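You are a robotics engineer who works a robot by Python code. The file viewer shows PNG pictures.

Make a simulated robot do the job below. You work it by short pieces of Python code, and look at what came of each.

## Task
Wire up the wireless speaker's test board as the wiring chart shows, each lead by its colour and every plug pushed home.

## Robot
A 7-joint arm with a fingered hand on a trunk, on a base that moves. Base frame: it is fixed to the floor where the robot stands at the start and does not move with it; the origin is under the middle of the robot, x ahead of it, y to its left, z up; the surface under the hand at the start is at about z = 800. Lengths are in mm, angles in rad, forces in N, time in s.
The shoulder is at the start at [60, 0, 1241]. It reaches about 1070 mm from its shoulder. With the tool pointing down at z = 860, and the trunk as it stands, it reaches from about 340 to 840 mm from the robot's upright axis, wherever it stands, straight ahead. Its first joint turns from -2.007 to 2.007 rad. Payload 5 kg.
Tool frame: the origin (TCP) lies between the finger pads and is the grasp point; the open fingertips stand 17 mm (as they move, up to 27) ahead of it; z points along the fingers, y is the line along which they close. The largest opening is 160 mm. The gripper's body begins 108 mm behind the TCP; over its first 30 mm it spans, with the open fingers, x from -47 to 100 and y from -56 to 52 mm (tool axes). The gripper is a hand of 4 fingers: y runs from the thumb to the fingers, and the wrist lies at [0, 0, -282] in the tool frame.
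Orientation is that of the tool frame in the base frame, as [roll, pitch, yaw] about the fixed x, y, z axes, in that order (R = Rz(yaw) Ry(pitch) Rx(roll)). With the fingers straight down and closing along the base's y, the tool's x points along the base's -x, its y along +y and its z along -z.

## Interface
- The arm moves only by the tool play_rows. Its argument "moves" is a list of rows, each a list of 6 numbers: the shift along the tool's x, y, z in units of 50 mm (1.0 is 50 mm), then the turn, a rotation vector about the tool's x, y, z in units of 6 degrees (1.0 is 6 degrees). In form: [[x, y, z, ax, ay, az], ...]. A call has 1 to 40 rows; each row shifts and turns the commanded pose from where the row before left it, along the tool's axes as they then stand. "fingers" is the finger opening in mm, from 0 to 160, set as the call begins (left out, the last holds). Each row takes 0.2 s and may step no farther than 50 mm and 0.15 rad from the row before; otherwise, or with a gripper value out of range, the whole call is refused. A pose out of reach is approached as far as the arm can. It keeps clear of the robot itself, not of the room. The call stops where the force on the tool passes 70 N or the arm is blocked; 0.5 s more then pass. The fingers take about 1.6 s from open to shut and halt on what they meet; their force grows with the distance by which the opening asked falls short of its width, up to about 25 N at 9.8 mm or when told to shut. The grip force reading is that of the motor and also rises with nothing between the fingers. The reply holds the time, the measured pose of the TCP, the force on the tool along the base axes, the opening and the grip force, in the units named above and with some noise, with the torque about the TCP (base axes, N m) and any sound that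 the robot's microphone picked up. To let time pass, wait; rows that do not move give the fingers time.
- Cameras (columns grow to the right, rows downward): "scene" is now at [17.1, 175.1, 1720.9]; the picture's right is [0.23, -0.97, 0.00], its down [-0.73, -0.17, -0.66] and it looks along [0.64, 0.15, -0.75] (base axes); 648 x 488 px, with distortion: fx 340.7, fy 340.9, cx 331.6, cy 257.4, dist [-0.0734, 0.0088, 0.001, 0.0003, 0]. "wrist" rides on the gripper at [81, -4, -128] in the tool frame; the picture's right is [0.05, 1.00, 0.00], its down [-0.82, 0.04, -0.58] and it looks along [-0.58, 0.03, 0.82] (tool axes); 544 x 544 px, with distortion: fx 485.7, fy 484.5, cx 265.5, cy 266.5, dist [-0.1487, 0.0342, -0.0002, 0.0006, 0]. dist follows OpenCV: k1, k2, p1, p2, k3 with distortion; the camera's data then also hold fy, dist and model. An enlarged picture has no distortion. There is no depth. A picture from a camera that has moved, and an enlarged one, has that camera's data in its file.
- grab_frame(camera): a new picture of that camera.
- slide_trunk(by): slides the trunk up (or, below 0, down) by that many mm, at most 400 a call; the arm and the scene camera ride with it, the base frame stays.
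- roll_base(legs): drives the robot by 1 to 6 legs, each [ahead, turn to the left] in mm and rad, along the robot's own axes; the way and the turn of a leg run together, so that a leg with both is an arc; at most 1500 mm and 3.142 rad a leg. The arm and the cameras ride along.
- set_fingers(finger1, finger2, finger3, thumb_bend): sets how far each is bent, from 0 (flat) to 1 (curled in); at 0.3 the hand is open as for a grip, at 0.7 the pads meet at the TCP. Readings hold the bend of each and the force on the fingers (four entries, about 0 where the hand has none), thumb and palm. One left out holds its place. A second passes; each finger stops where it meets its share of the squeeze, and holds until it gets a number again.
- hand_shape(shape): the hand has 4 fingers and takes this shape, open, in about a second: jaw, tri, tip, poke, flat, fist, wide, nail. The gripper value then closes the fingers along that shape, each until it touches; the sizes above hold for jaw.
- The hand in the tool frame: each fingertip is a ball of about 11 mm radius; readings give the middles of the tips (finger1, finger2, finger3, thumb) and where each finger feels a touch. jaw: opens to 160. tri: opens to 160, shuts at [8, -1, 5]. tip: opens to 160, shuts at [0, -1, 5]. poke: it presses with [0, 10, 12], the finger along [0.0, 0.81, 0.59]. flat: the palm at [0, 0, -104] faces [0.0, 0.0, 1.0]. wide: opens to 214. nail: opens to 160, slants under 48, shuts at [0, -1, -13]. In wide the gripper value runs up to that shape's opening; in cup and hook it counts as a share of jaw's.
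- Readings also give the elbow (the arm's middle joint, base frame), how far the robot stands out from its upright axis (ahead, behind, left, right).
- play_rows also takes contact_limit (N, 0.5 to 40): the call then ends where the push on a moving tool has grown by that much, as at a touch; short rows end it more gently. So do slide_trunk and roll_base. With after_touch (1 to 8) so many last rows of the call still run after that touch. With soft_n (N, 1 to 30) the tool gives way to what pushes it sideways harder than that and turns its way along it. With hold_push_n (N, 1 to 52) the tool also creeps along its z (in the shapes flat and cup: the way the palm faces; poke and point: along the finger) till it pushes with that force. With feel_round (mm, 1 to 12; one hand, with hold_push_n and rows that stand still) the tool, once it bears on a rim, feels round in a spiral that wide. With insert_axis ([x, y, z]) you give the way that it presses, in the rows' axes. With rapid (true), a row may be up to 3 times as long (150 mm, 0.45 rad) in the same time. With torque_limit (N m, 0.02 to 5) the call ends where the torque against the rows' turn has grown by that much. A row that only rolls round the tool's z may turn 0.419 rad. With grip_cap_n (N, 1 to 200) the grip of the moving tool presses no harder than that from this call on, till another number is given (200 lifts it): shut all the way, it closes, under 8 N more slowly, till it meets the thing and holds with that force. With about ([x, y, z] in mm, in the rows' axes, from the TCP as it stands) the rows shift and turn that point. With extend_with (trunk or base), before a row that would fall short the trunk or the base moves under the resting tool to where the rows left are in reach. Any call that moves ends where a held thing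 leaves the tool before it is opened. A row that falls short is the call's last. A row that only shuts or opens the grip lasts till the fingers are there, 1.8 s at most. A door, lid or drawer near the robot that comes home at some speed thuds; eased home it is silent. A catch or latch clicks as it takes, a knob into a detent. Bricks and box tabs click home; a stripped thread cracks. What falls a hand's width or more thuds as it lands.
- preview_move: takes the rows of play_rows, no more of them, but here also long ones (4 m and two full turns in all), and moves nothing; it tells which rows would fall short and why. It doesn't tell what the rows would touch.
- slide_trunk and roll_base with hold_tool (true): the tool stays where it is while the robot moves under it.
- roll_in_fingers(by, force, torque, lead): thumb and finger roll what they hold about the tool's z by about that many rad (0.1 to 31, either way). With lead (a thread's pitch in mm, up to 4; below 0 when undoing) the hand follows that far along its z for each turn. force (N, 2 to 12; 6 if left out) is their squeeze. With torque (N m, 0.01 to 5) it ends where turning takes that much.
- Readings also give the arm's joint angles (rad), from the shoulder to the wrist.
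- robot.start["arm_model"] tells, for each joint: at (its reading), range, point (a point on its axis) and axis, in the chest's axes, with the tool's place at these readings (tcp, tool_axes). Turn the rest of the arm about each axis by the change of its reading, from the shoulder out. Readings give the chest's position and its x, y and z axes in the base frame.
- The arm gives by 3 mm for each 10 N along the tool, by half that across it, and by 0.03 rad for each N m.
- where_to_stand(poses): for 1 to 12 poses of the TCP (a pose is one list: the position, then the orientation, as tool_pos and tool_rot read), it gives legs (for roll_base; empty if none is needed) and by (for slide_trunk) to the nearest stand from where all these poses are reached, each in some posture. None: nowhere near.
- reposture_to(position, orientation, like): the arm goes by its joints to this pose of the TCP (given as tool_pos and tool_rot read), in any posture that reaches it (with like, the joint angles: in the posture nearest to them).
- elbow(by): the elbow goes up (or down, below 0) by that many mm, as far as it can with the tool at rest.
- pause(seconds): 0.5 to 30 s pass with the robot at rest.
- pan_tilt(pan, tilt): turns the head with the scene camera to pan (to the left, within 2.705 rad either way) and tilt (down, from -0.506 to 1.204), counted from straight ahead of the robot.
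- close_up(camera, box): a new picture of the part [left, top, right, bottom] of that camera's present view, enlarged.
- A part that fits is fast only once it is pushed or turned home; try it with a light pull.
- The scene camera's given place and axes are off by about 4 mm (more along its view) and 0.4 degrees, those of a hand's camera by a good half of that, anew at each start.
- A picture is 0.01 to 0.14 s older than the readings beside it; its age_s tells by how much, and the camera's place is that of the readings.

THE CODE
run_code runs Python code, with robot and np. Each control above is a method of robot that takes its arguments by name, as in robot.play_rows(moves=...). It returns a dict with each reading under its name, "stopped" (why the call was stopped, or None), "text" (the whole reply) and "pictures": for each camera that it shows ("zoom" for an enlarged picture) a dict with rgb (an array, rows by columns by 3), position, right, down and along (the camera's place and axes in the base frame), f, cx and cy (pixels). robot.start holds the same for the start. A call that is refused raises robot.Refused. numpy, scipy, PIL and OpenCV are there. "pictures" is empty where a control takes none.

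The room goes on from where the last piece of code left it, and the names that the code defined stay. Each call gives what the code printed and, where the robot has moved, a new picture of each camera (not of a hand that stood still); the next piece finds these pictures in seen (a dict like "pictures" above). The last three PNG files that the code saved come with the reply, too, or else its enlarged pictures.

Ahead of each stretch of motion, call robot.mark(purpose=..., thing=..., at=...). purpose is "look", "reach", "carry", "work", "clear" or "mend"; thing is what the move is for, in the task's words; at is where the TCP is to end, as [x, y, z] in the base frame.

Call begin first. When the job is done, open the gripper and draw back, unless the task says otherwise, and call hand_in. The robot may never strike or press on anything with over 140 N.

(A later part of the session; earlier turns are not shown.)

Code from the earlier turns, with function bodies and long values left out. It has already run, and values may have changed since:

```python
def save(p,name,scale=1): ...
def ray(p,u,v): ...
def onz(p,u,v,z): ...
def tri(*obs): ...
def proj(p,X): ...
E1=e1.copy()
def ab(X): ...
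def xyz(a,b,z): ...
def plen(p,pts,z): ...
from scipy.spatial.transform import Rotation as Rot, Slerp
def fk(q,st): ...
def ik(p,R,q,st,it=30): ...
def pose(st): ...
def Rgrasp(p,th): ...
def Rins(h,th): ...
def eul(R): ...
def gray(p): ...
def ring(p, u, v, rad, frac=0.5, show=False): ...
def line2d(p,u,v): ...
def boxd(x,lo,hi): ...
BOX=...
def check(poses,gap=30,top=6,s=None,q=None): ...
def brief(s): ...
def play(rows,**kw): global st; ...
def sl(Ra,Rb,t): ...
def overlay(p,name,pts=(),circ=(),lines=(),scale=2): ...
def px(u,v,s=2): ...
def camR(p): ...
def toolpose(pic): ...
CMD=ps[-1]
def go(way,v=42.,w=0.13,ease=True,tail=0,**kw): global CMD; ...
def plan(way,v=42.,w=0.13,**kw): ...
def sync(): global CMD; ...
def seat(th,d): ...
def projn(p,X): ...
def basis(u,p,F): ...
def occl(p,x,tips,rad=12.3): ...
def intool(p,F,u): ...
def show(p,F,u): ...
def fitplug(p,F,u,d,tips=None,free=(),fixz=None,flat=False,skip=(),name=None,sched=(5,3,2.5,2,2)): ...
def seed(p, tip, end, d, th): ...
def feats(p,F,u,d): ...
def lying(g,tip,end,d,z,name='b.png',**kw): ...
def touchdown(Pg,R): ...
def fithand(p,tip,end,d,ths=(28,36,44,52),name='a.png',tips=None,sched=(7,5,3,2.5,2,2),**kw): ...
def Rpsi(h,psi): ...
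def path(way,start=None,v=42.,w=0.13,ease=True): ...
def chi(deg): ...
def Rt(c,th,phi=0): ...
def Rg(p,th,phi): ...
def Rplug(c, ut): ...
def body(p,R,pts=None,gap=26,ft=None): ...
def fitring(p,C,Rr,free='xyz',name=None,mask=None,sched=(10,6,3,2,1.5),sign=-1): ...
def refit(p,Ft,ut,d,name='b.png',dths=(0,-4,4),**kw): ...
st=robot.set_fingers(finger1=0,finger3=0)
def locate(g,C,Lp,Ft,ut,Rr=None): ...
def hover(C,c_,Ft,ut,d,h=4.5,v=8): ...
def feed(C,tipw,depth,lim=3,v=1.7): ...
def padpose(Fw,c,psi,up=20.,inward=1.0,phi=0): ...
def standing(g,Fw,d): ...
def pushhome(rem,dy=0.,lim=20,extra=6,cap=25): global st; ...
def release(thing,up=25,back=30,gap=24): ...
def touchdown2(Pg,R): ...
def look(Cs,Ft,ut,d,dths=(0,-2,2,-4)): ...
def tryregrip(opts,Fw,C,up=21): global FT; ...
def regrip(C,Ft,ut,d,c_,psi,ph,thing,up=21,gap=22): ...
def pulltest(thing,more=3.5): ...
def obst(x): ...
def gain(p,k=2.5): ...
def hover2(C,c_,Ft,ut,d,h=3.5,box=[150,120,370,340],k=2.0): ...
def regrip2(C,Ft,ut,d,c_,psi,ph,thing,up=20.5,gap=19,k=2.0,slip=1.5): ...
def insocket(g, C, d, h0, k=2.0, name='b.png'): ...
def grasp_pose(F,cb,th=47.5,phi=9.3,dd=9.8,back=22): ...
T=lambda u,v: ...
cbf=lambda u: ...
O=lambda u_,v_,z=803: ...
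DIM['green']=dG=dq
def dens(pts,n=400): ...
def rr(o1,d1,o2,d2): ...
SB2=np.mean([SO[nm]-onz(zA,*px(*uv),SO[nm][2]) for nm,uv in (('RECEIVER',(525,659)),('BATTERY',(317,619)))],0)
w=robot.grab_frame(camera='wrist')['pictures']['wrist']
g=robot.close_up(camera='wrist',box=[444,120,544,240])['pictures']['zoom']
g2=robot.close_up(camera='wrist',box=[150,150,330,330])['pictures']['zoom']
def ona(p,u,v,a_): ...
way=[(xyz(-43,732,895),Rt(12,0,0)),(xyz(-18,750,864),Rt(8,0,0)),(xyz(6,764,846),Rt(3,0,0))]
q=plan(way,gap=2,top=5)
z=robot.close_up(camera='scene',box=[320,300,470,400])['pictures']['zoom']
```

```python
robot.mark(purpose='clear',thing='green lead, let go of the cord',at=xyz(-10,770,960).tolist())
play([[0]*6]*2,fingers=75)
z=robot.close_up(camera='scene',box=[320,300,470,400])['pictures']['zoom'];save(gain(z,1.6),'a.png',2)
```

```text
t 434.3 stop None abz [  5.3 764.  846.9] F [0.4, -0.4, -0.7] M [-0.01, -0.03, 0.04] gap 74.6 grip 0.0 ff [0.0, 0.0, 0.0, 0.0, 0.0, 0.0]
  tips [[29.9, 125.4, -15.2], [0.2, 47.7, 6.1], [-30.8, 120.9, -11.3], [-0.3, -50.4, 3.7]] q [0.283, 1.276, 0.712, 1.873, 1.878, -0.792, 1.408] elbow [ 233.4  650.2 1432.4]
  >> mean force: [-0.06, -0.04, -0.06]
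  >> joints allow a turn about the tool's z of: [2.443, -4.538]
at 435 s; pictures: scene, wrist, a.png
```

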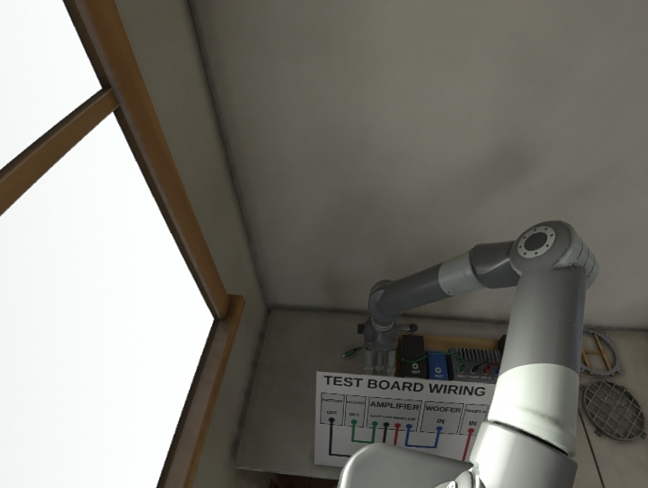

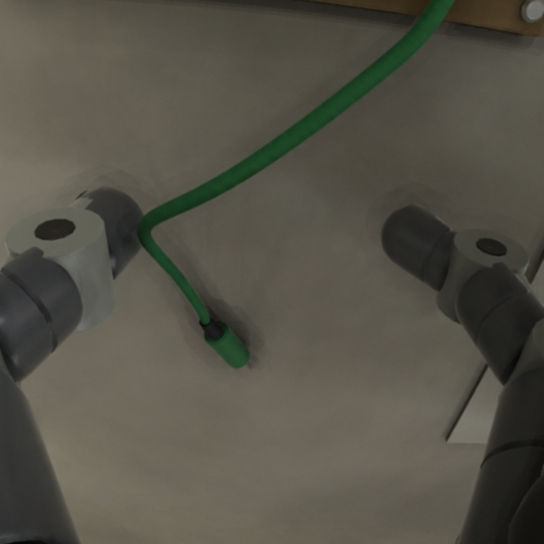

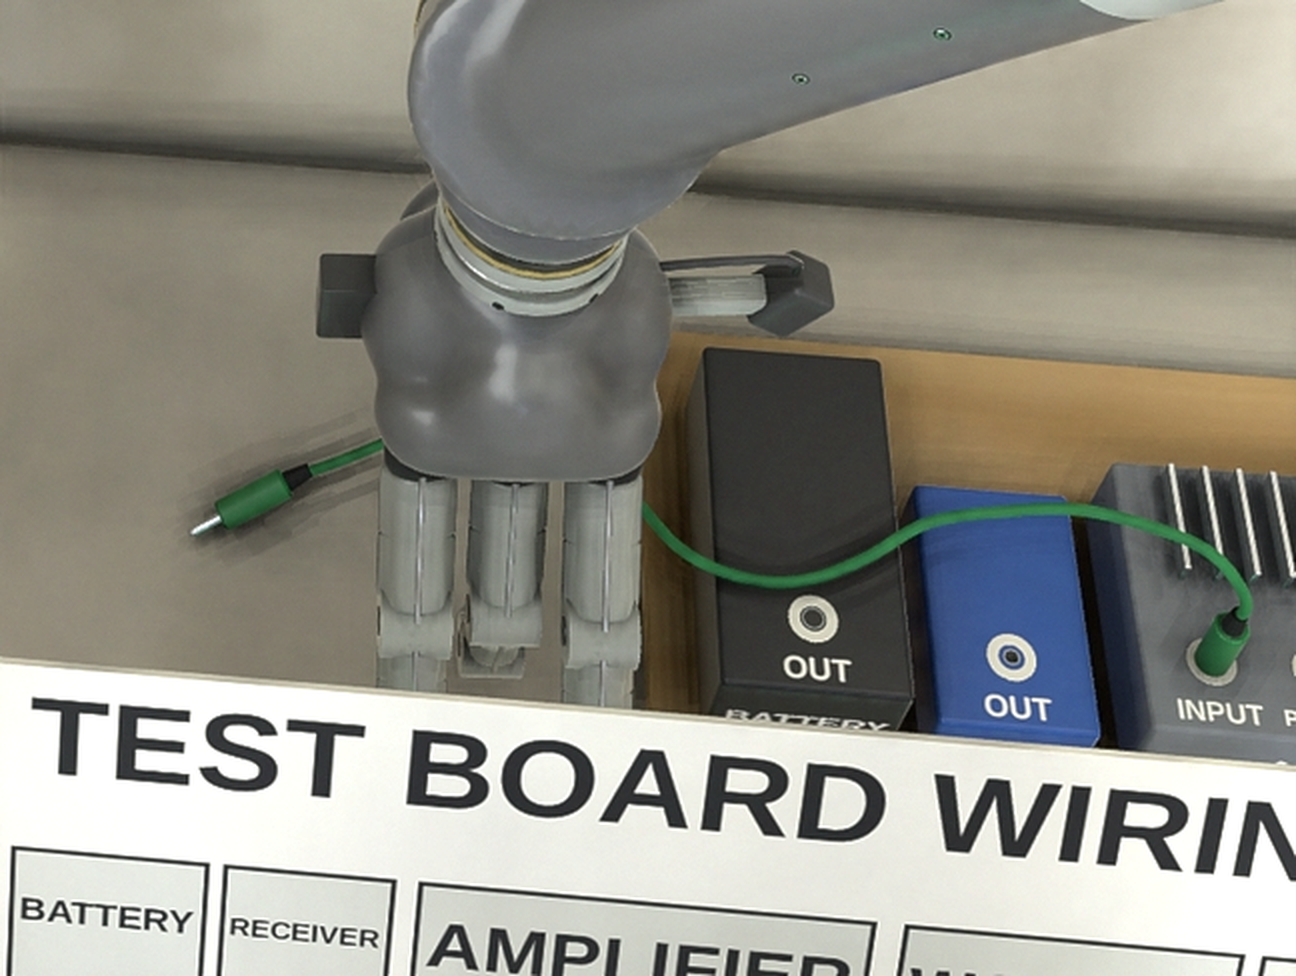

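```python
FT=None
way=[(xyz(6,786,856),Rt(3,0,0)),(xyz(0,792,900),Rt(8,0,0)),(xyz(-25,785,965),Rt(35,-5,0))]
q=plan(way,gap=75,top=5)
go(way,v=26)
z=robot.close_up(camera='scene',box=[320,300,470,400])['pictures']['zoom'];save(gain(z,1.6),'a.png',2)
```

```text
7 rows; ikerr 0.0 q [0.43, 1.2, 1.01, 1.88, 2.19, -1.06, 0.74] elbow [ 270.6  624.3 1468.4]
   [((43.8, 0), ('f1', 'bat')), ((48.5, 0), ('f3n', 'strut1')), ((49.6, 0), ('f1', 'board')), ((51.3, 0), ('f3', 'strut1')), ((52.3, 0), ('f2', 'table'))]
t 440.3 stop None abz [-25.5 785.1 964.4] F [-0.1, -0.2, 0.3] M [0.0, 0.04, 0.02] gap 74.6 grip 0.0 ff [0.1, 0.1, 0.0, 0.0, 0.1, 0.1]
  tips [[29.9, 125.4, -15.2], [0.2, 47.7, 6.1], [-30.2, 118.0, -10.4], [-0.3, -50.4, 3.7]] q [0.429, 1.204, 1.011, 1.874, 2.197, -1.072, 0.737] elbow [ 269.7  623.  1471. ]
  >> joints allow a turn about the tool's z of: [2.793, -4.014]
at 440 s; pictures: scene, wrist, a.png
```

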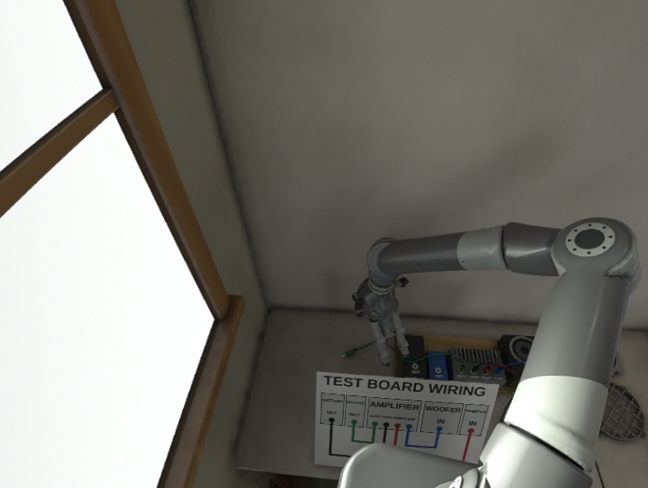

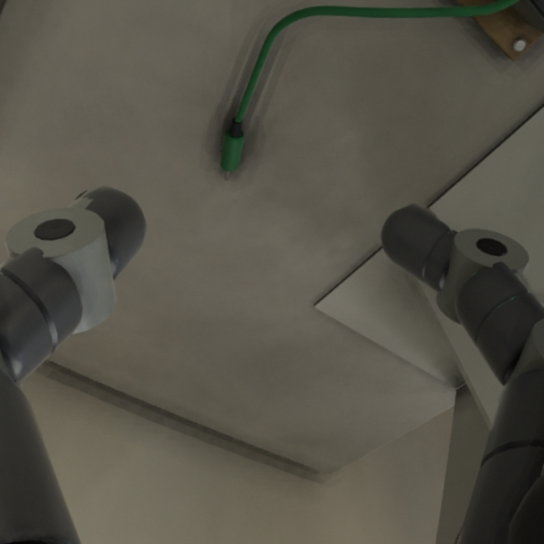

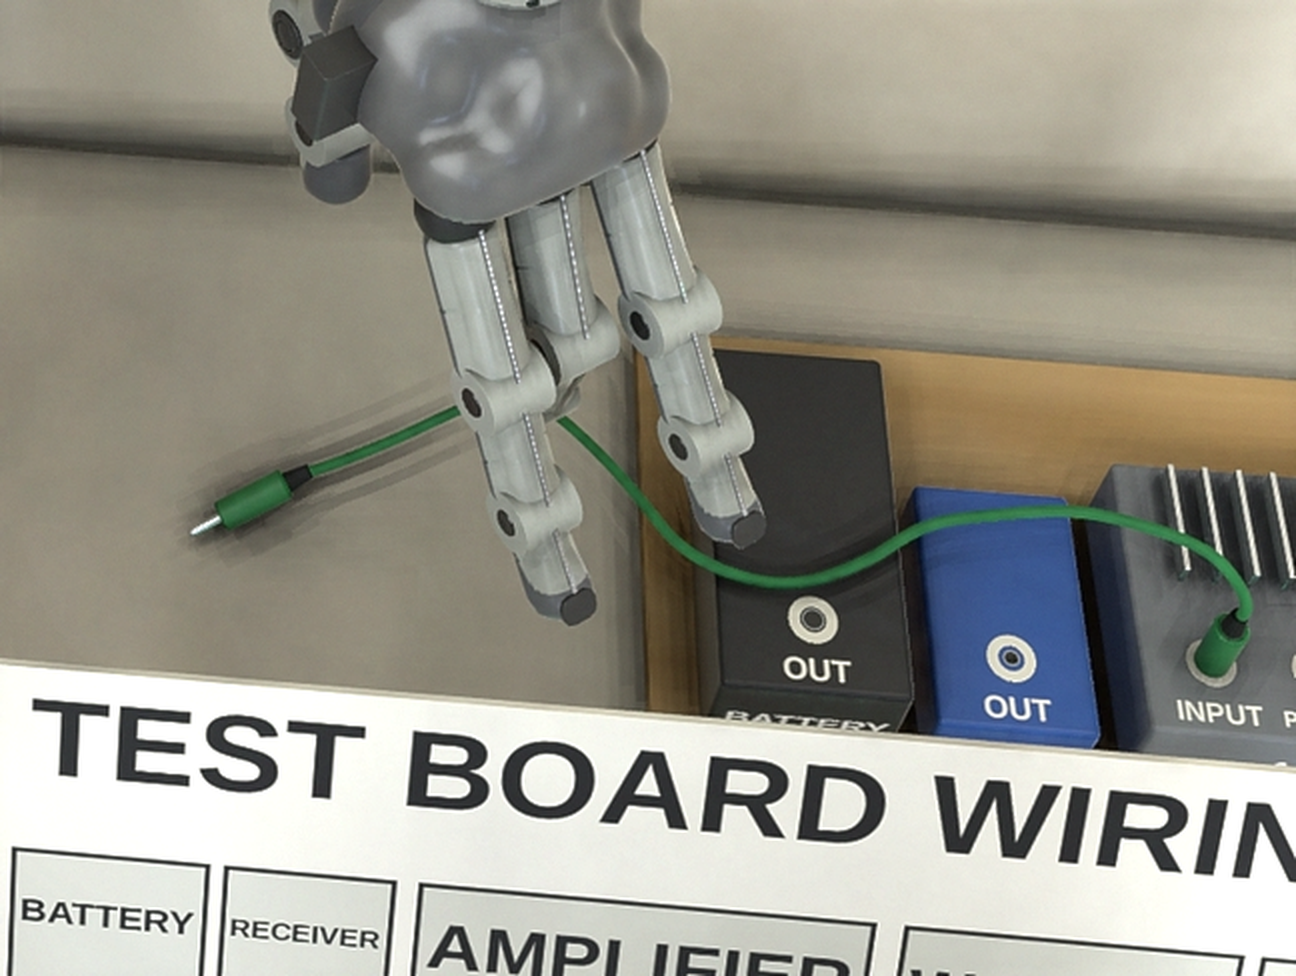

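```python
g=robot.close_up(camera='wrist',box=[180,95,280,195])['pictures']['zoom'];save(gain(g,1.5),'a.png',2)
z2=robot.close_up(camera='scene',box=[332,340,372,370])['pictures']['zoom'];save(gain(z2,1.5),'b.png',2)
```

```text
at 440 s; pictures: a.png, b.png
```

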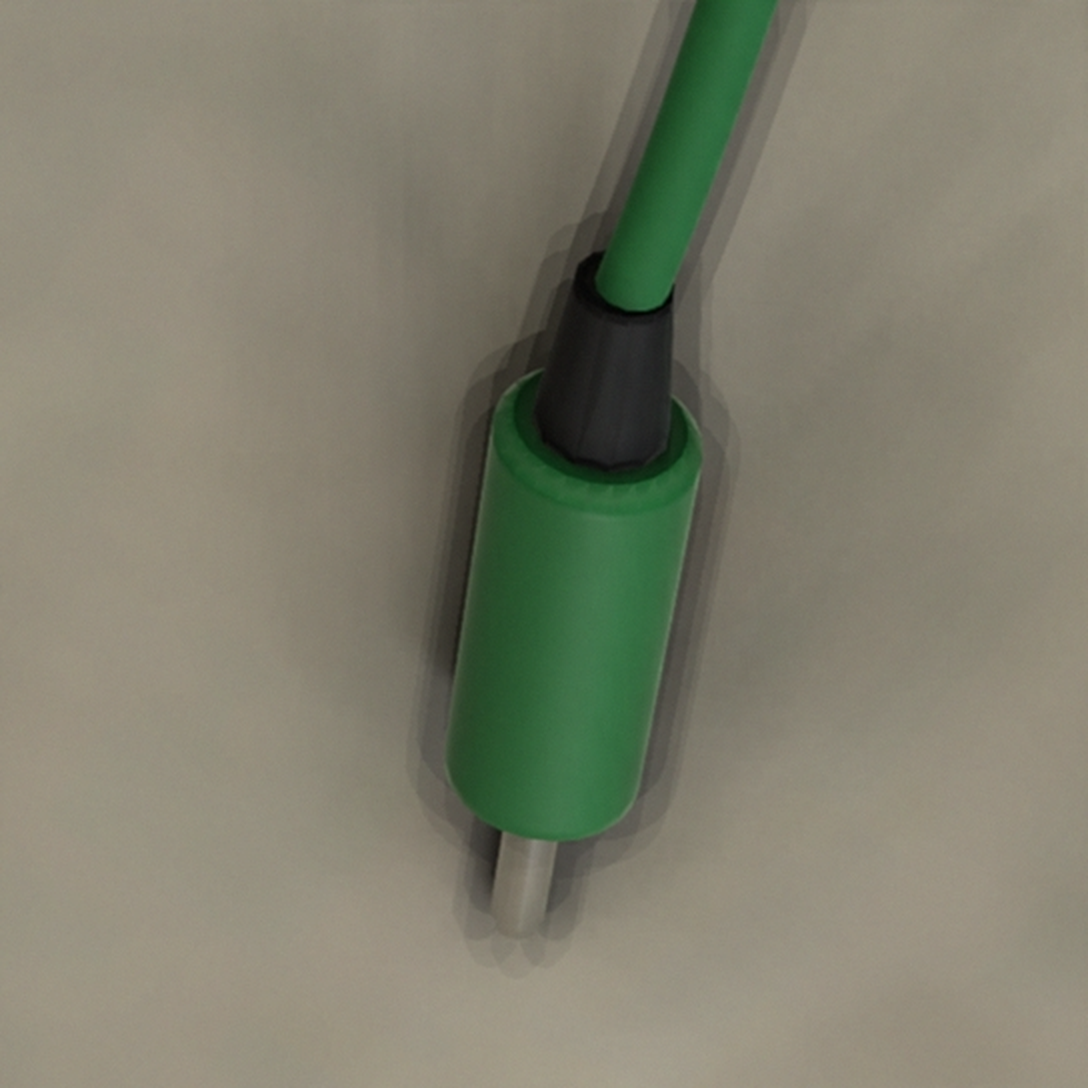

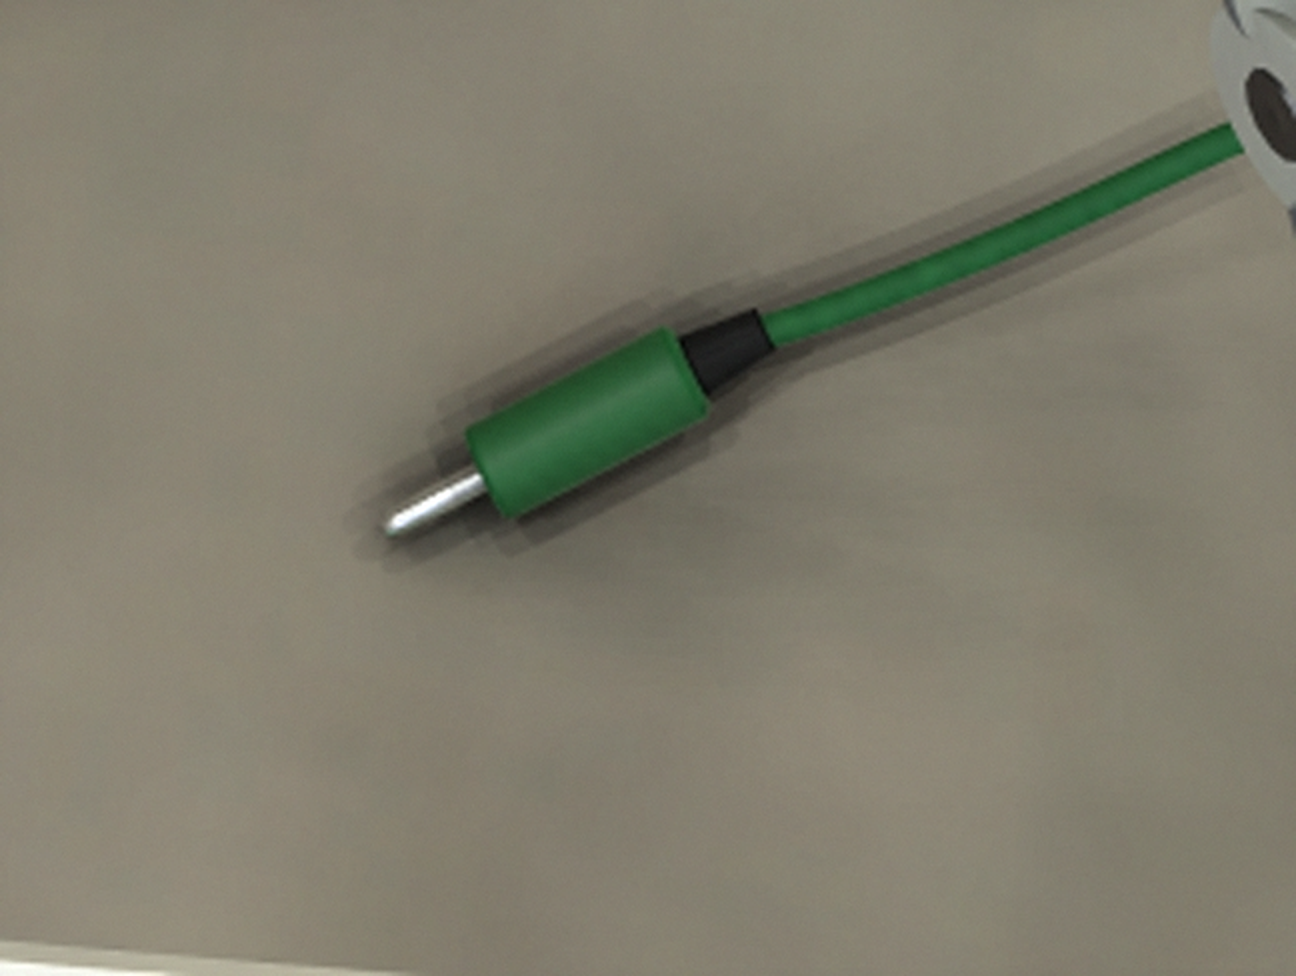

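```python
def tri2(pw,uvw,ps,uvs):
    o,d_=ray(pw,*px(*uvw));o2,d2=ray(ps,*px(*uvs));return rr(o,d_,o2+SB2,d2)
t,e1=tri2(g,(518,932),z2,(386,532));e,e2=tri2(g,(634,285),z2,(766,328));print(ab(t),e1,ab(e),e2,np.linalg.norm(t-e))
t=onz(g,*px(518,932),803.5);u=t-e;u/=np.linalg.norm(u)
F,u,_,er=fitplug(g,t-dG['Lp']*u,u,dG,sched=(10,6,4,3,2),name='a.png');print(er,ab(F),ab(u*100),cbf(u),ab(F+dG['Lp']*u))
F,u,_,er=fitplug(g,F,u,dG,sched=(6,4,3,2),fixz=806.5,name='a.png');print(er,ab(F),ab(u*100),cbf(u),ab(F+dG['Lp']*u))
w=seen['wrist']
cs=dens([(312,471),(380,445),(455,412),(500,398),(530,401),(562,422),(620,472),(680,548),(730,576),(790,583),(860,565)]);rs=[ray(z,*px(*c_)) for c_ in cs]
for uv in ((240,118),(255,75),(272,35),(295,16),(330,11),(400,13),(470,12)):
    o,d_=ray(w,*uv);res=[rr(o,d_,o2+SB2,d2) for o2,d2 in rs];j=np.argmin([r_[1] for r_ in res]);print(uv,ab(res[j][0]),round(res[j][1],1),cs[j].round(0))
```

```text
[-101.3  759.3  798.9] 0.7597279900906792 [-56.5 782.1 812.8] 0.6519686663486328 52.22352260310788
(0.367, 110) [-85.  768.2 810.2] [-86.5 -44.7 -22.6] 207.31600468119666 [-97.3 761.8 807. ]
(0.529, 113) [-86.7 767.2 806.5] [-86.8 -45.  -21.1] 207.40684792948997 [-99.1 760.8 803.5]
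(240, 118) [-54.  782.4 814.6] 0.1 [318. 469.]
(255, 75) [-25.5 793.  824.4] 0.0 [396. 438.]
(272, 35) [ -0.9 801.1 837. ] 0.0 [465. 408.]
(295, 16) [ 14.6 800.2 849. ] 0.1 [509. 398.]
(330, 11) [ 27.2 791.5 859.3] 0.3 [546. 409.]
(400, 13) [ 46.4 770.2 868.3] 0.1 [604. 456.]
(470, 12) [ 67.2 745.8 864.2] 0.0 [663. 530.]
at 440 s; pictures: a.png
```

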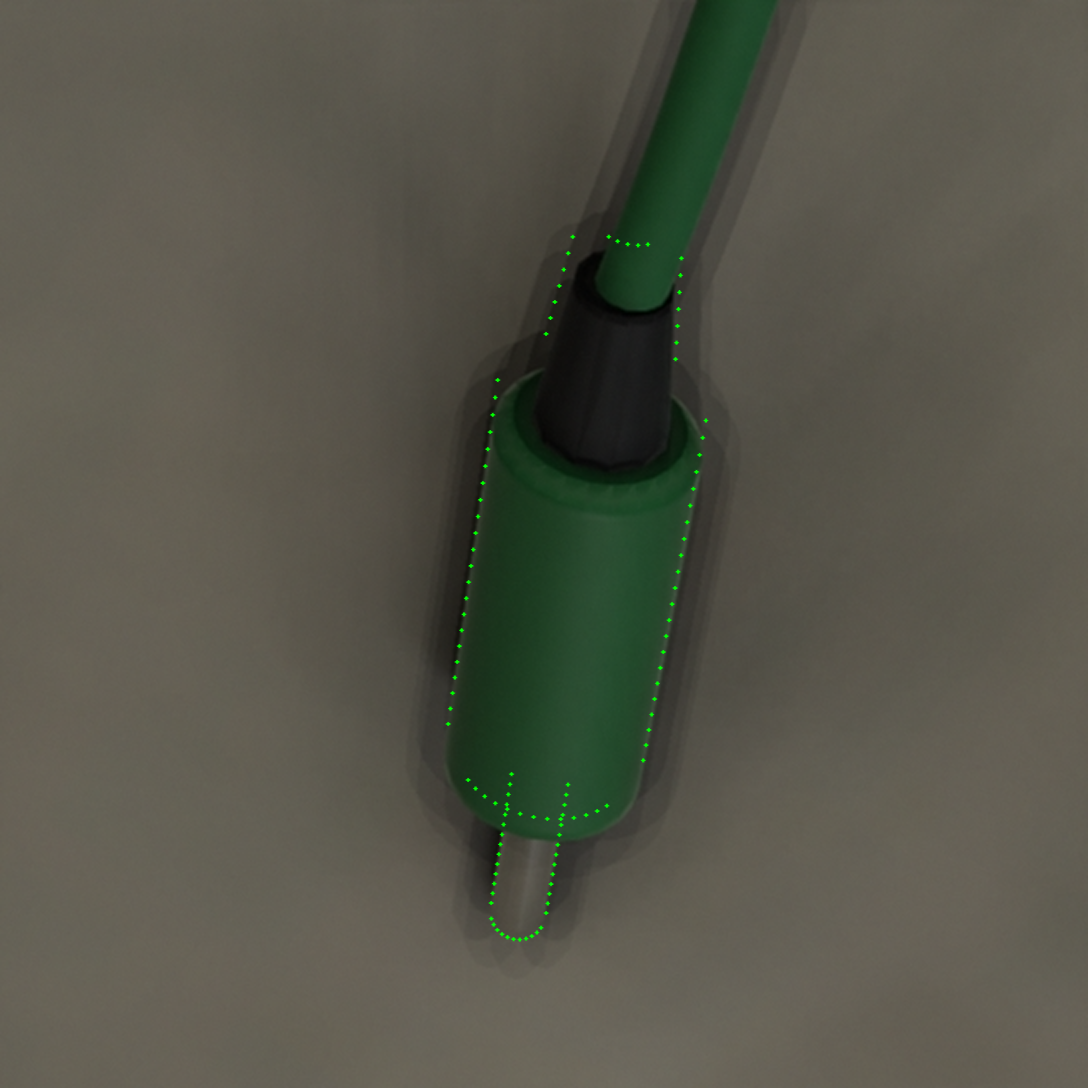

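```python
sync();FT=None
F2=xyz(-87,767,806.5);cb=207.3;u2=chi(cb)
R8=Rt(cb-2.5,48,9.3);Pg=F2-22*u2-R8@seat(48,9.8);print(ab(Pg),ab(Pg+R8@[0,0,-282]))
way=[(xyz(-45,765,965),Rt(95,0,0)),(xyz(-65,760,930),Rt(160,18,4)),(Pg+xyz(-3,-3,65),Rt(196,40,8)),(Pg+[0,0,32],R8)]
q=plan(way,gap=22,top=6);check([(Pg,R8)],q=q,gap=20,top=12)
rows,ps=path(way+[(Pg,R8)],start=CMD)
qq=np.array(st['joint angles'])
for i,(p_,R_) in enumerate(ps):
    qq,e=ik(p_,R_,qq,st)
    if i%3==0 or i==len(ps)-1:print(i,qq.round(2).tolist(),round(e,4))
print(robot.preview_move(moves=rows)['text'][:600])
```

```text
[-77.3 773.9 807.3] [125.8 834.1 993.5]
26 rows; ikerr 0.0001 q [0.77, 2.07, 1.29, 1.48, 2.33, -1.26, -2.96] elbow [ 341.2  529.6 1155.4]
   [((-2.2, 25), ('fore', 'chart')), ((24.2, 24), ('f3n', 'back')), ((27.4, 25), ('f3', 'back')), ((29.9, 25), ('thm', 'table')), ((33.2, 25), ('th', 'table')), ((35.1, 25), ('f3', 'table'))]
1 rows; ikerr 0.0003 q [0.76, 2.13, 1.3, 1.41, 2.3, -1.27, -3.0] elbow [ 327.4  525.  1134.2]
   [((-26.8, 0), ('fore', 'chart')), ((-1.9, 0), ('thm', 'table')), ((1.4, 0), ('th', 'table')), ((3.1, 0), ('f3', 'table')), ((6.0, 0), ('box', 'bat')), ((6.9, 0), ('f2', 'table')), ((8.5, 0), ('f3n', 'table')), ((13.4, 0), ('thk', 'table')), ((17.9, 0), ('f2m', 'table')), ((21.2, 0), ('hand', 'bat')), ((23.9, 0), ('palm', 'bat')), ((24.3, 0), ('f3n', 'back'))]
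0 [0.43, 1.21, 1.02, 1.88, 2.19, -1.09, 0.69] 0.0
3 [0.43, 1.26, 1.07, 1.89, 2.14, -1.17, 0.4] 0.0
6 [0.44, 1.29, 1.11, 1.93, 2.07, -1.23, 0.13] 0.0
9 [0.45, 1.33, 1.14, 1.98, 1.96, -1.27, -0.15] 0.0
12 [0.51, 1.39, 1.17, 2.06, 1.78, -1.24, -0.44] 0.0
15 [0.61, 1.49, 1.18, 2.11, 1.6, -1.17, -0.82] 0.0
18 [0.73, 1.62, 1.17, 2.09, 1.54, -1.02, -1.36] 0.0
21 [0.81, 1.78, 1.18, 1.93, 1.79, -0.91, -2.13] 0.0
24 [0.81, 2.01, 1.26, 1.6, 2.24, -1.16, -2.83] 0.0
26 [0.76, 2.13, 1.3, 1.41, 2.3, -1.27, -3.0] 0.0003
would fall short: row 26, 27 (row 26: the arm would meet the robot's body; short by 29.0 mm and 0.087 rad; another posture of the arm reaches the last pose; with extend_with the robot looks for a place from which the rows are in reach)
fingertips at the last pose, as now bent (base frame): [[655.0, 600.0, 860.0], [622.0, 538.0, 811.0], [687.0, 583.0, 811.0], [573.0, 455.0, 797.0]]
at 440 s; pictures: scene, wrist
```

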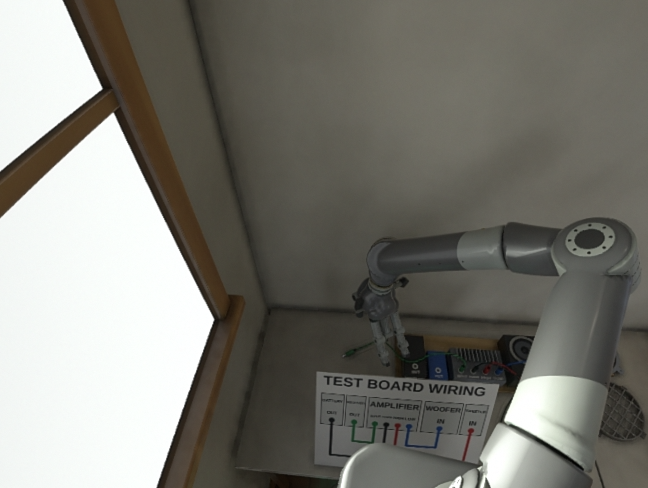

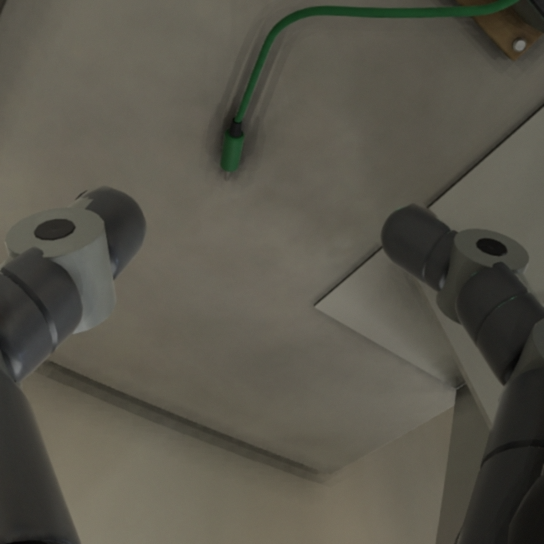

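```python
def jcheck(q0,q1,gap=22,n=25,top=5):
    best={};tr=[]
    for i,t in enumerate(np.linspace(0,1,n)):
        q=q0+(q1-q0)*t;p,R,pts,_=fk(q,st);tr.append(ab(p).round(0).tolist())
        for nm,c,r_ in body(p,R,pts,gap):
            for k,d in obst(c).items():
                if d-r_<best.get((nm,k),(1e9,))[0]:best[(nm,k)]=(round(float(d-r_),1),i)
    print(sorted([(v,k) for k,v in best.items()])[:top]);print(tr[::4])
q0=np.array(st['joint angles'])
for seedq in ([-0.2,1.2,0,1.6,0.8,1.2,-1.0],[0.1,1.2,0.3,1.6,0.5,1.2,-1.0],[-0.4,1.2,-0.2,1.6,0.9,1.2,-1.0]):
    qg,e=ik(Pg,R8,seedq,st,it=80);print('grasp',qg.round(2).tolist(),e,ab(fk(qg,st)[2][3]))
    for h,Rr in ((150,Rt(200,30,6)),):
        qp,e=ik(Pg+xyz(10,-15,h),Rr,qg,st,it=80);print('pre',qp.round(2).tolist(),e);jcheck(q0,qp)
```

```text
grasp [-0.02, 1.45, 0.09, 1.41, 0.63, 1.08, -1.7] 2.142966578410928e-06 [ 140.6  681.5 1357.5]
pre [-0.19, 0.89, 0.01, 1.92, 0.79, 0.75, -1.42] 1.0015027041278117e-06
[((-27.6, 16), ('f1n', 'back')), ((-23.6, 16), ('f1', 'back')), ((-3.1, 18), ('f3n', 'back')), ((0.7, 18), ('f3', 'back')), ((23.4, 9), ('cam', 'back'))]
[[-26.0, 785.0, 966.0], [-35.0, 819.0, 934.0], [-49.0, 843.0, 919.0], [-65.0, 850.0, 915.0], [-78.0, 836.0, 921.0], [-80.0, 804.0, 934.0], [-67.0, 759.0, 957.0]]
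grasp [0.15, 1.48, 0.32, 1.41, 0.35, 0.93, -1.48] 4.374340242870427e-06 [ 199.8  670.4 1345.2]
pre [0.03, 0.92, 0.26, 1.92, 0.54, 0.6, -1.17] 1.3614617531493083e-06
[((-46.8, 16), ('f1n', 'back')), ((-42.9, 16), ('f1', 'back')), ((-19.0, 18), ('f3n', 'back')), ((-15.3, 18), ('f3', 'back')), ((8.1, 9), ('cam', 'back'))]
[[-26.0, 785.0, 966.0], [-31.0, 834.0, 947.0], [-46.0, 867.0, 941.0], [-67.0, 876.0, 943.0], [-84.0, 858.0, 947.0], [-87.0, 816.0, 951.0], [-67.0, 759.0, 957.0]]
grasp [-0.13, 1.44, -0.05, 1.41, 0.76, 1.18, -1.8] 6.771215183583808e-05 [ 104.6  683.7 1358.1]
pre [-0.32, 0.9, -0.15, 1.92, 0.9, 0.86, -1.53] 1.3782850274294074e-06
[((-14.9, 16), ('f1n', 'back')), ((-10.9, 16), ('f1', 'back')), ((7.1, 19), ('f3n', 'back')), ((10.3, 19), ('f3', 'back')), ((17.1, 10), ('f3n', 'bat'))]
[[-26.0, 785.0, 966.0], [-38.0, 811.0, 926.0], [-51.0, 829.0, 903.0], [-64.0, 834.0, 897.0], [-74.0, 822.0, 904.0], [-76.0, 795.0, 924.0], [-67.0, 759.0, 957.0]]
at 440 s; pictures: none, as the robot has not moved
```

```python
def jmin(q0,q1,gap=60,n=17):
    m=1e9
    for t in np.linspace(0,1,n):
        q=q0+(q1-q0)*t;p,R,pts,_=fk(q,st)
        for nm,c,r_ in body(p,R,pts,gap):
            x=ab(c);d=min(938-x[1],x[2]-925 if x[0]>20 else x[2]-870,obst(c)['chart'] if x[1]<720 else 999)
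            m=min(m,d-r_)
    return m
res=[]
qg,e=ik(Pg,R8,[-0.13,1.44,-0.05,1.41,0.76,1.18,-1.8],st,it=80)
for c_,th in ((60,0),(90,0),(120,0),(150,10),(180,20),(200,30)):
    for pos in ((-65,740,1000),(-65,700,1010),(-90,720,1040),(-65,760,1030)):
        for q1_ in (-0.4,-0.1):
            sd=np.array([q1_,0.9,q1_+0.2,1.9,0.3,0.8,-1.4+np.radians(200-c_)])
            qp,e=ik(xyz(*pos),Rt(c_,th,3),sd,st,it=60)
            if e<1e-3 and qp[5]>0.2:res.append((round(jmin(q0,qp)),c_,th,pos,qp.round(2).tolist()))
for r_ in sorted(res,reverse=True)[:22]:print(r_)
```

```text
(13, 180, 20, (-65, 700, 1010), [-0.09, 0.63, 0.24, 2.26, 0.81, 0.3, -0.8])
(12, 180, 20, (-90, 720, 1040), [-0.24, 0.57, 0.14, 2.2, 0.7, 0.42, -0.67])
(4, 180, 20, (-65, 700, 1010), [-0.24, 0.61, 0.07, 2.26, 0.99, 0.39, -0.99])
(4, 180, 20, (-90, 720, 1040), [-0.4, 0.56, -0.04, 2.2, 0.86, 0.49, -0.83])
(3, 180, 20, (-65, 740, 1000), [-0.15, 0.69, 0.16, 2.14, 0.73, 0.38, -0.76])
(-1, 150, 10, (-65, 700, 1010), [-0.61, 0.57, -0.14, 2.29, 0.87, 0.22, -0.08])
(-3, 150, 10, (-90, 720, 1040), [-0.75, 0.54, -0.26, 2.22, 0.63, 0.34, 0.15])
(-5, 150, 10, (-90, 720, 1040), [-0.79, 0.54, -0.3, 2.22, 0.69, 0.36, 0.1])
(-6, 150, 10, (-65, 760, 1030), [-0.61, 0.6, -0.2, 2.13, 0.55, 0.37, 0.14])
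(-7, 200, 30, (-65, 700, 1010), [-0.05, 0.72, 0.17, 2.11, 0.62, 0.68, -1.22])
(-7, 180, 20, (-65, 740, 1000), [-0.29, 0.68, 0.01, 2.14, 0.9, 0.46, -0.93])
(-8, 180, 20, (-65, 760, 1030), [-0.36, 0.63, -0.08, 2.09, 0.78, 0.57, -0.84])
(-8, 150, 10, (-65, 740, 1000), [-0.56, 0.64, -0.13, 2.17, 0.69, 0.26, 0.05])
(-12, 200, 30, (-90, 720, 1040), [-0.31, 0.67, -0.06, 2.06, 0.7, 0.85, -1.27])
(-12, 150, 10, (-65, 760, 1030), [-0.69, 0.61, -0.29, 2.13, 0.67, 0.41, 0.02])
(-12, 150, 10, (-65, 740, 1000), [-0.62, 0.65, -0.19, 2.17, 0.8, 0.29, -0.06])
(-16, 200, 30, (-65, 700, 1010), [-0.22, 0.71, -0.02, 2.11, 0.75, 0.77, -1.37])
(-18, 180, 20, (-65, 760, 1030), [-0.21, 0.63, 0.09, 2.09, 0.63, 0.49, -0.69])
(-24, 200, 30, (-90, 720, 1040), [-0.13, 0.67, 0.14, 2.06, 0.57, 0.75, -1.13])
(-25, 200, 30, (-65, 740, 1000), [-0.24, 0.78, -0.05, 1.98, 0.7, 0.84, -1.33])
(-26, 90, 0, (-90, 720, 1040), [-0.98, 0.64, -0.46, 2.05, 0.26, 0.65, 1.49])
(-27, 60, 0, (-90, 720, 1040), [-0.93, 0.64, -0.42, 2.03, 0.22, 0.68, 2.02])
at 440 s; pictures: none, as the robot has not moved
```

```python
def jmin(q0,q1,gap=75,n=15):
    m=(1e9,)
    for t in np.linspace(0.05,1,n):
        q=q0+(q1-q0)*t;p,R,pts,_=fk(q,st)
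        B=body(p,R,pts,gap);X=np.array([ab(c) for _,c,_ in B]);r_=np.array([b_[2] for b_ in B])
        uu=np.array([157,258.])/302;rel=X[:,1:]-[443,803];s_=rel@uu;nn=rel@np.array([uu[1],-uu[0]])
        dch=np.sqrt(np.maximum(np.maximum(-165-X[:,0],X[:,0]-270),0)**2+np.maximum(s_-305,0)**2+np.maximum(np.abs(nn)-4,0)**2)
        dst=np.sqrt(np.maximum(np.abs(X[:,0]+68)-4,0)**2+np.maximum((X[:,1]-624+(X[:,2]-803)/3.5)*0.96,0)**2+np.maximum(X[:,2]-1010,0)**2)
        Dm=np.c_[938-X[:,1],X[:,2]-np.where(X[:,0]>190,935,872),dch,dst]-r_[:,None]
        i,j=np.unravel_index(Dm.argmin(),Dm.shape)
        if Dm[i,j]<m[0]:m=(round(Dm[i,j]),B[i][0],['wall','floor','chart','strut'][j],round(t,2))
    return m
res=[]
for c_ in (170,190,210,230):
  for th in (5,15,25):
    for pos in ((-65,700,1010),(-65,670,1030),(-110,690,1030),(-110,670,1080),(-40,680,1060),(-110,710,980)):
        for q1_ in (-0.35,-0.05):
            sd=np.array([q1_,0.6,q1_+0.3,2.2,0.7,0.4,-0.8+np.radians(180-c_)])
            qp,e=ik(xyz(*pos),Rt(c_,th,3),sd,st,it=60)
            if e<1e-3 and qp[5]>0.15 and abs(qp[4])<1.1:res.append((jmin(q0,qp),c_,th,pos,qp.round(2).tolist()))
for r_ in sorted(res,key=lambda r_:-r_[0][0])[:16]:print(r_)
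```

```text
((34, 'thb', 'chart', np.float64(1.0)), 170, 15, (-110, 710, 980), [-0.37, 0.69, 0.12, 2.2, 0.97, 0.18, -0.55])
((33, 'f3', 'floor', np.float64(0.39)), 170, 5, (-110, 710, 980), [-0.77, 0.71, -0.21, 2.13, 0.6, 0.33, -0.09])
((32, 'f3', 'floor', np.float64(0.39)), 190, 5, (-110, 710, 980), [-0.78, 0.72, -0.25, 2.11, 0.66, 0.39, -0.54])
((30, 'f1n', 'wall', np.float64(0.66)), 190, 5, (-110, 710, 980), [-0.72, 0.71, -0.18, 2.11, 0.55, 0.36, -0.43])
((29, 'f3', 'floor', np.float64(0.39)), 170, 5, (-110, 710, 980), [-0.82, 0.71, -0.27, 2.13, 0.69, 0.35, -0.17])
((27, 'f1n', 'wall', np.float64(0.66)), 190, 15, (-110, 710, 980), [-0.46, 0.71, -0.0, 2.13, 0.81, 0.38, -0.83])
((22, 'f1n', 'wall', np.float64(0.66)), 210, 5, (-110, 710, 980), [-0.77, 0.73, -0.25, 2.09, 0.62, 0.45, -0.88])
((21, 'f1n', 'wall', np.float64(0.66)), 190, 25, (-110, 710, 980), [-0.19, 0.76, 0.18, 2.13, 0.9, 0.44, -1.09])
((21, 'f1n', 'wall', np.float64(0.59)), 210, 5, (-65, 700, 1010), [-0.71, 0.62, -0.27, 2.18, 0.57, 0.47, -0.94])
((20, 'thk', 'chart', np.float64(1.0)), 190, 15, (-65, 700, 1010), [-0.39, 0.61, -0.04, 2.22, 0.75, 0.43, -0.89])
((20, 'f1n', 'wall', np.float64(0.66)), 190, 25, (-65, 700, 1010), [-0.13, 0.66, 0.13, 2.2, 0.82, 0.52, -1.13])
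((19, 'f1n', 'wall', np.float64(0.66)), 190, 15, (-65, 700, 1010), [-0.28, 0.61, 0.08, 2.22, 0.61, 0.38, -0.75])
((19, 'f1n', 'wall', np.float64(0.66)), 190, 15, (-110, 710, 980), [-0.37, 0.71, 0.09, 2.13, 0.67, 0.33, -0.69])
((18, 'thk', 'chart', np.float64(1.0)), 190, 5, (-65, 700, 1010), [-0.72, 0.61, -0.27, 2.21, 0.61, 0.41, -0.59])
((18, 'thk', 'chart', np.float64(1.0)), 190, 5, (-65, 700, 1010), [-0.63, 0.6, -0.17, 2.21, 0.48, 0.37, -0.46])
((17, 'thk', 'chart', np.float64(1.0)), 170, 5, (-65, 700, 1010), [-0.75, 0.6, -0.28, 2.23, 0.63, 0.36, -0.23])
at 440 s; pictures: none, as the robot has not moved
```

```python
Pp=xyz(-108,712,982);Rp=Rt(184,7,3)
qp,e=ik(Pp,Rp,[-0.74,0.72,-0.2,2.11,0.58,0.36,-0.4],st,it=80);print(qp.round(2),e,jmin(q0,qp,n=30))
robot.mark(purpose='reach',thing='green lead, second plug',at=Pg.tolist())
try:
    st=robot.reposture_to(position=Pp.tolist(),orientation=Rot.from_matrix(Rp).as_euler('xyz').tolist(),like=qp.tolist());brief(st)
except robot.Refused as ex:print('refused',ex)
```

```text
[-0.7  0.7 -0.1  2.1  0.6  0.3 -0.4] 1.9120203981572884e-05 (33, 'f1n', 'wall', np.float64(0.67))
t 444.2 stop None abz [-108.1  712.1  981.2] F [0.5, 0.5, 0.5] M [-0.01, -0.01, 0.01] gap 74.7 grip 0.1 ff [0.0, 0.0, 0.1, 0.1, 0.1, 0.0]
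  tips [[29.9, 125.4, -15.2], [0.2, 47.7, 6.1], [-30.2, 118.0, -10.4], [-0.3, -50.4, 3.7]] q [-0.679, 0.7, -0.152, 2.126, 0.628, 0.349, -0.421] elbow [ -38.3  535.  1620.2]
at 444 s; pictures: scene, wrist
```

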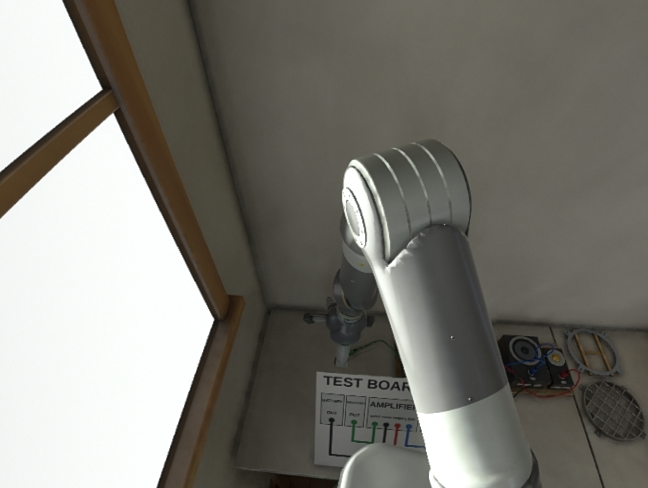

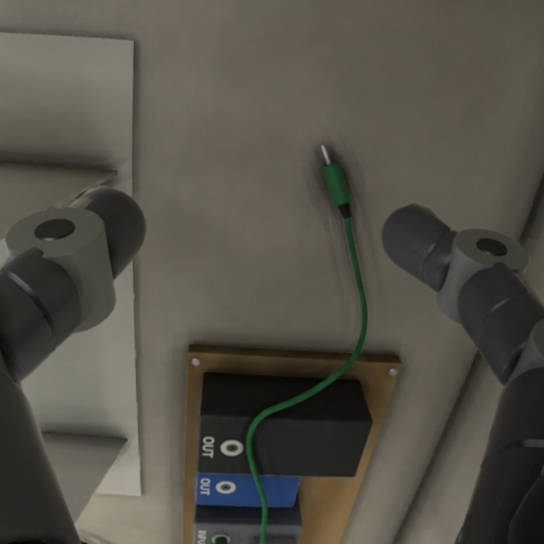

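```python
sync();R8=Rt(cb-2.5,47.5,9.3);Pg=F2-22*u2-R8@seat(47.5,9.8)
way=[(Pg+xyz(-12,-22,95),Rt(197,32,7)),(Pg+[0,0,32],R8)]
q=plan(way,gap=22,top=4);check([(Pg,R8)],q=q,gap=20,top=8)
go(way,v=32,w=0.11,fingers=21)
g=robot.close_up(camera='wrist',box=[135,130,375,370])['pictures']['zoom'];save(g,'a.png',2)
```

```text
8 rows; ikerr 0.0 q [0.2, 1.42, 0.38, 1.49, 0.29, 0.89, -1.41] elbow [ 216.5  665.8 1372.9]
   [((24.2, 7), ('f3n', 'back')), ((27.3, 7), ('f3', 'back')), ((29.9, 7), ('thm', 'table')), ((33.2, 7), ('th', 'table'))]
1 rows; ikerr 0.0 q [0.19, 1.49, 0.37, 1.41, 0.28, 0.89, -1.42] elbow [ 212.8  667.6 1342.7]
   [((-1.9, 0), ('thm', 'table')), ((1.4, 0), ('th', 'table')), ((3.2, 0), ('f3', 'table')), ((6.9, 0), ('f2', 'table')), ((7.4, 0), ('box', 'bat')), ((8.7, 0), ('f3n', 'table')), ((13.7, 0), ('thk', 'table')), ((18.0, 0), ('f2m', 'table'))]
t 446.5 stop None abz [-77.3 773.3 841.4] F [-0.1, 0.1, 0.5] M [0.01, -0.01, 0.04] gap 20.5 grip 0.0 ff [0.0, 0.0, 0.0, 0.0, 0.0, 0.0]
  tips [[29.9, 125.4, -15.2], [0.1, 21.5, -11.6], [-29.8, 124.2, -15.0], [0.0, -23.2, -14.5]] q [0.152, 1.391, 0.312, 1.494, 0.379, 0.92, -1.477] elbow [ 198.   670.3 1381.7]
  >> joints allow a turn about the tool's z of: [5.236, -2.269]
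at 446 s; pictures: scene, wrist, a.png
```

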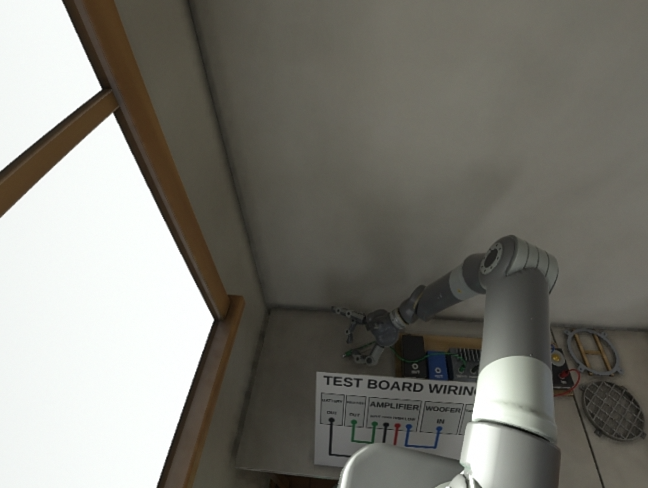

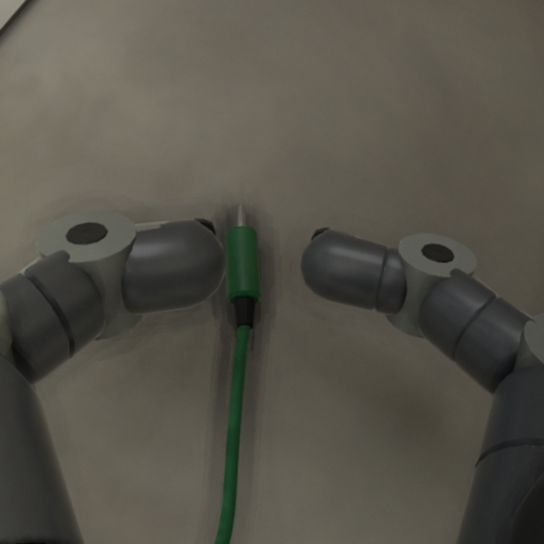

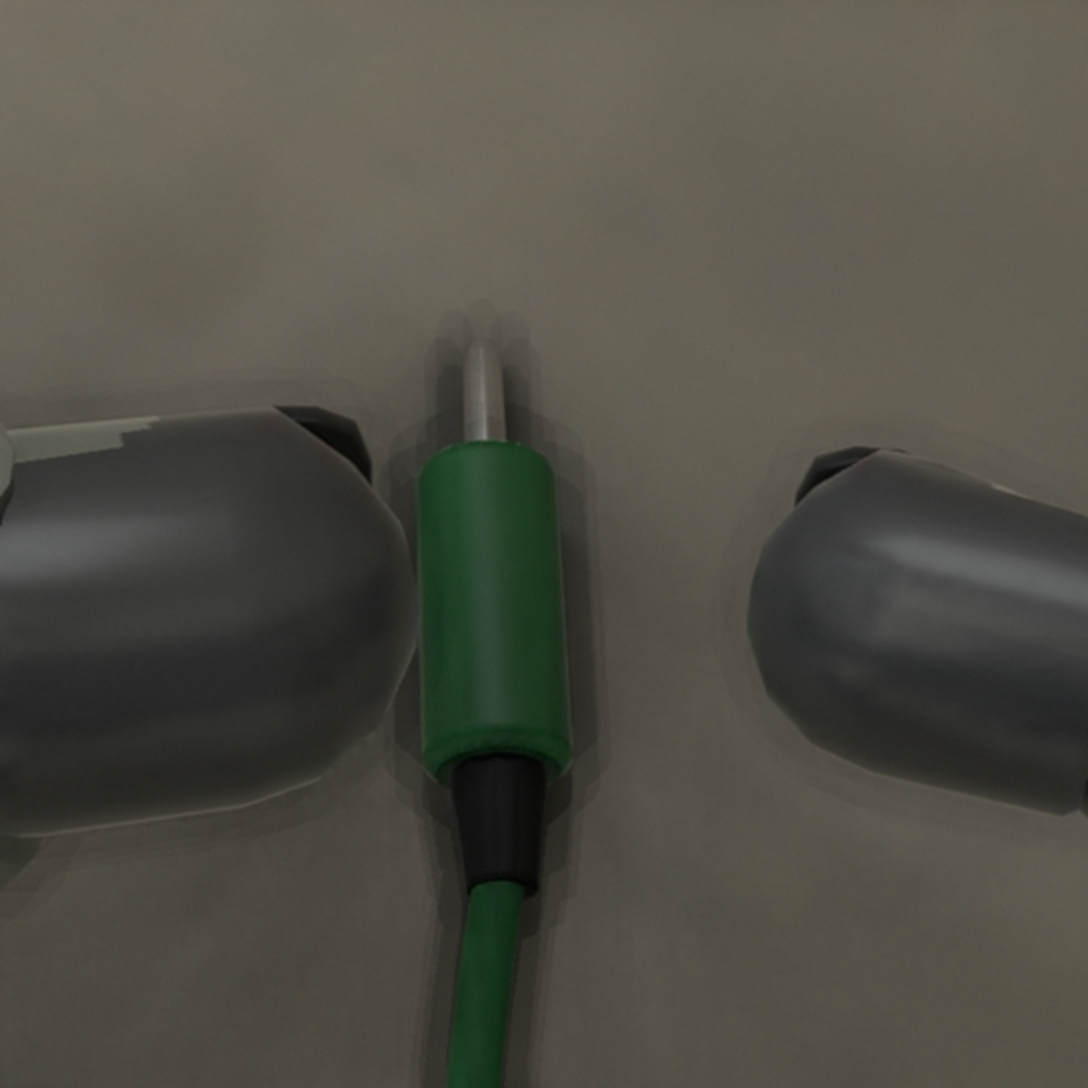

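```python
t=onz(g,*px(483,341),802.8);e=onz(g,*px(503,872),817);u=t-e;print(np.linalg.norm(u));u/=np.linalg.norm(u)
for fz in (806.5,None):
    F,u,_,er=fitplug(g,t-dG['Lp']*u,u,dG,sched=(3,2,2,1.5),fixz=fz,name='a.png');print(er,ab(F),ab(u*100),cbf(u),ab(F+dG['Lp']*u))
```

```text
50.748162595176446
(0.346, 113) [-86.3 767.  806.5] [-84.9 -43.  -30.8] 206.85598559012885 [-98.4 760.9 802.1]
(0.336, 113) [-86.3 767.  806.5] [-84.9 -43.  -30.8] 206.869457779385 [-98.4 760.9 802.2]
at 446 s; pictures: a.png
```

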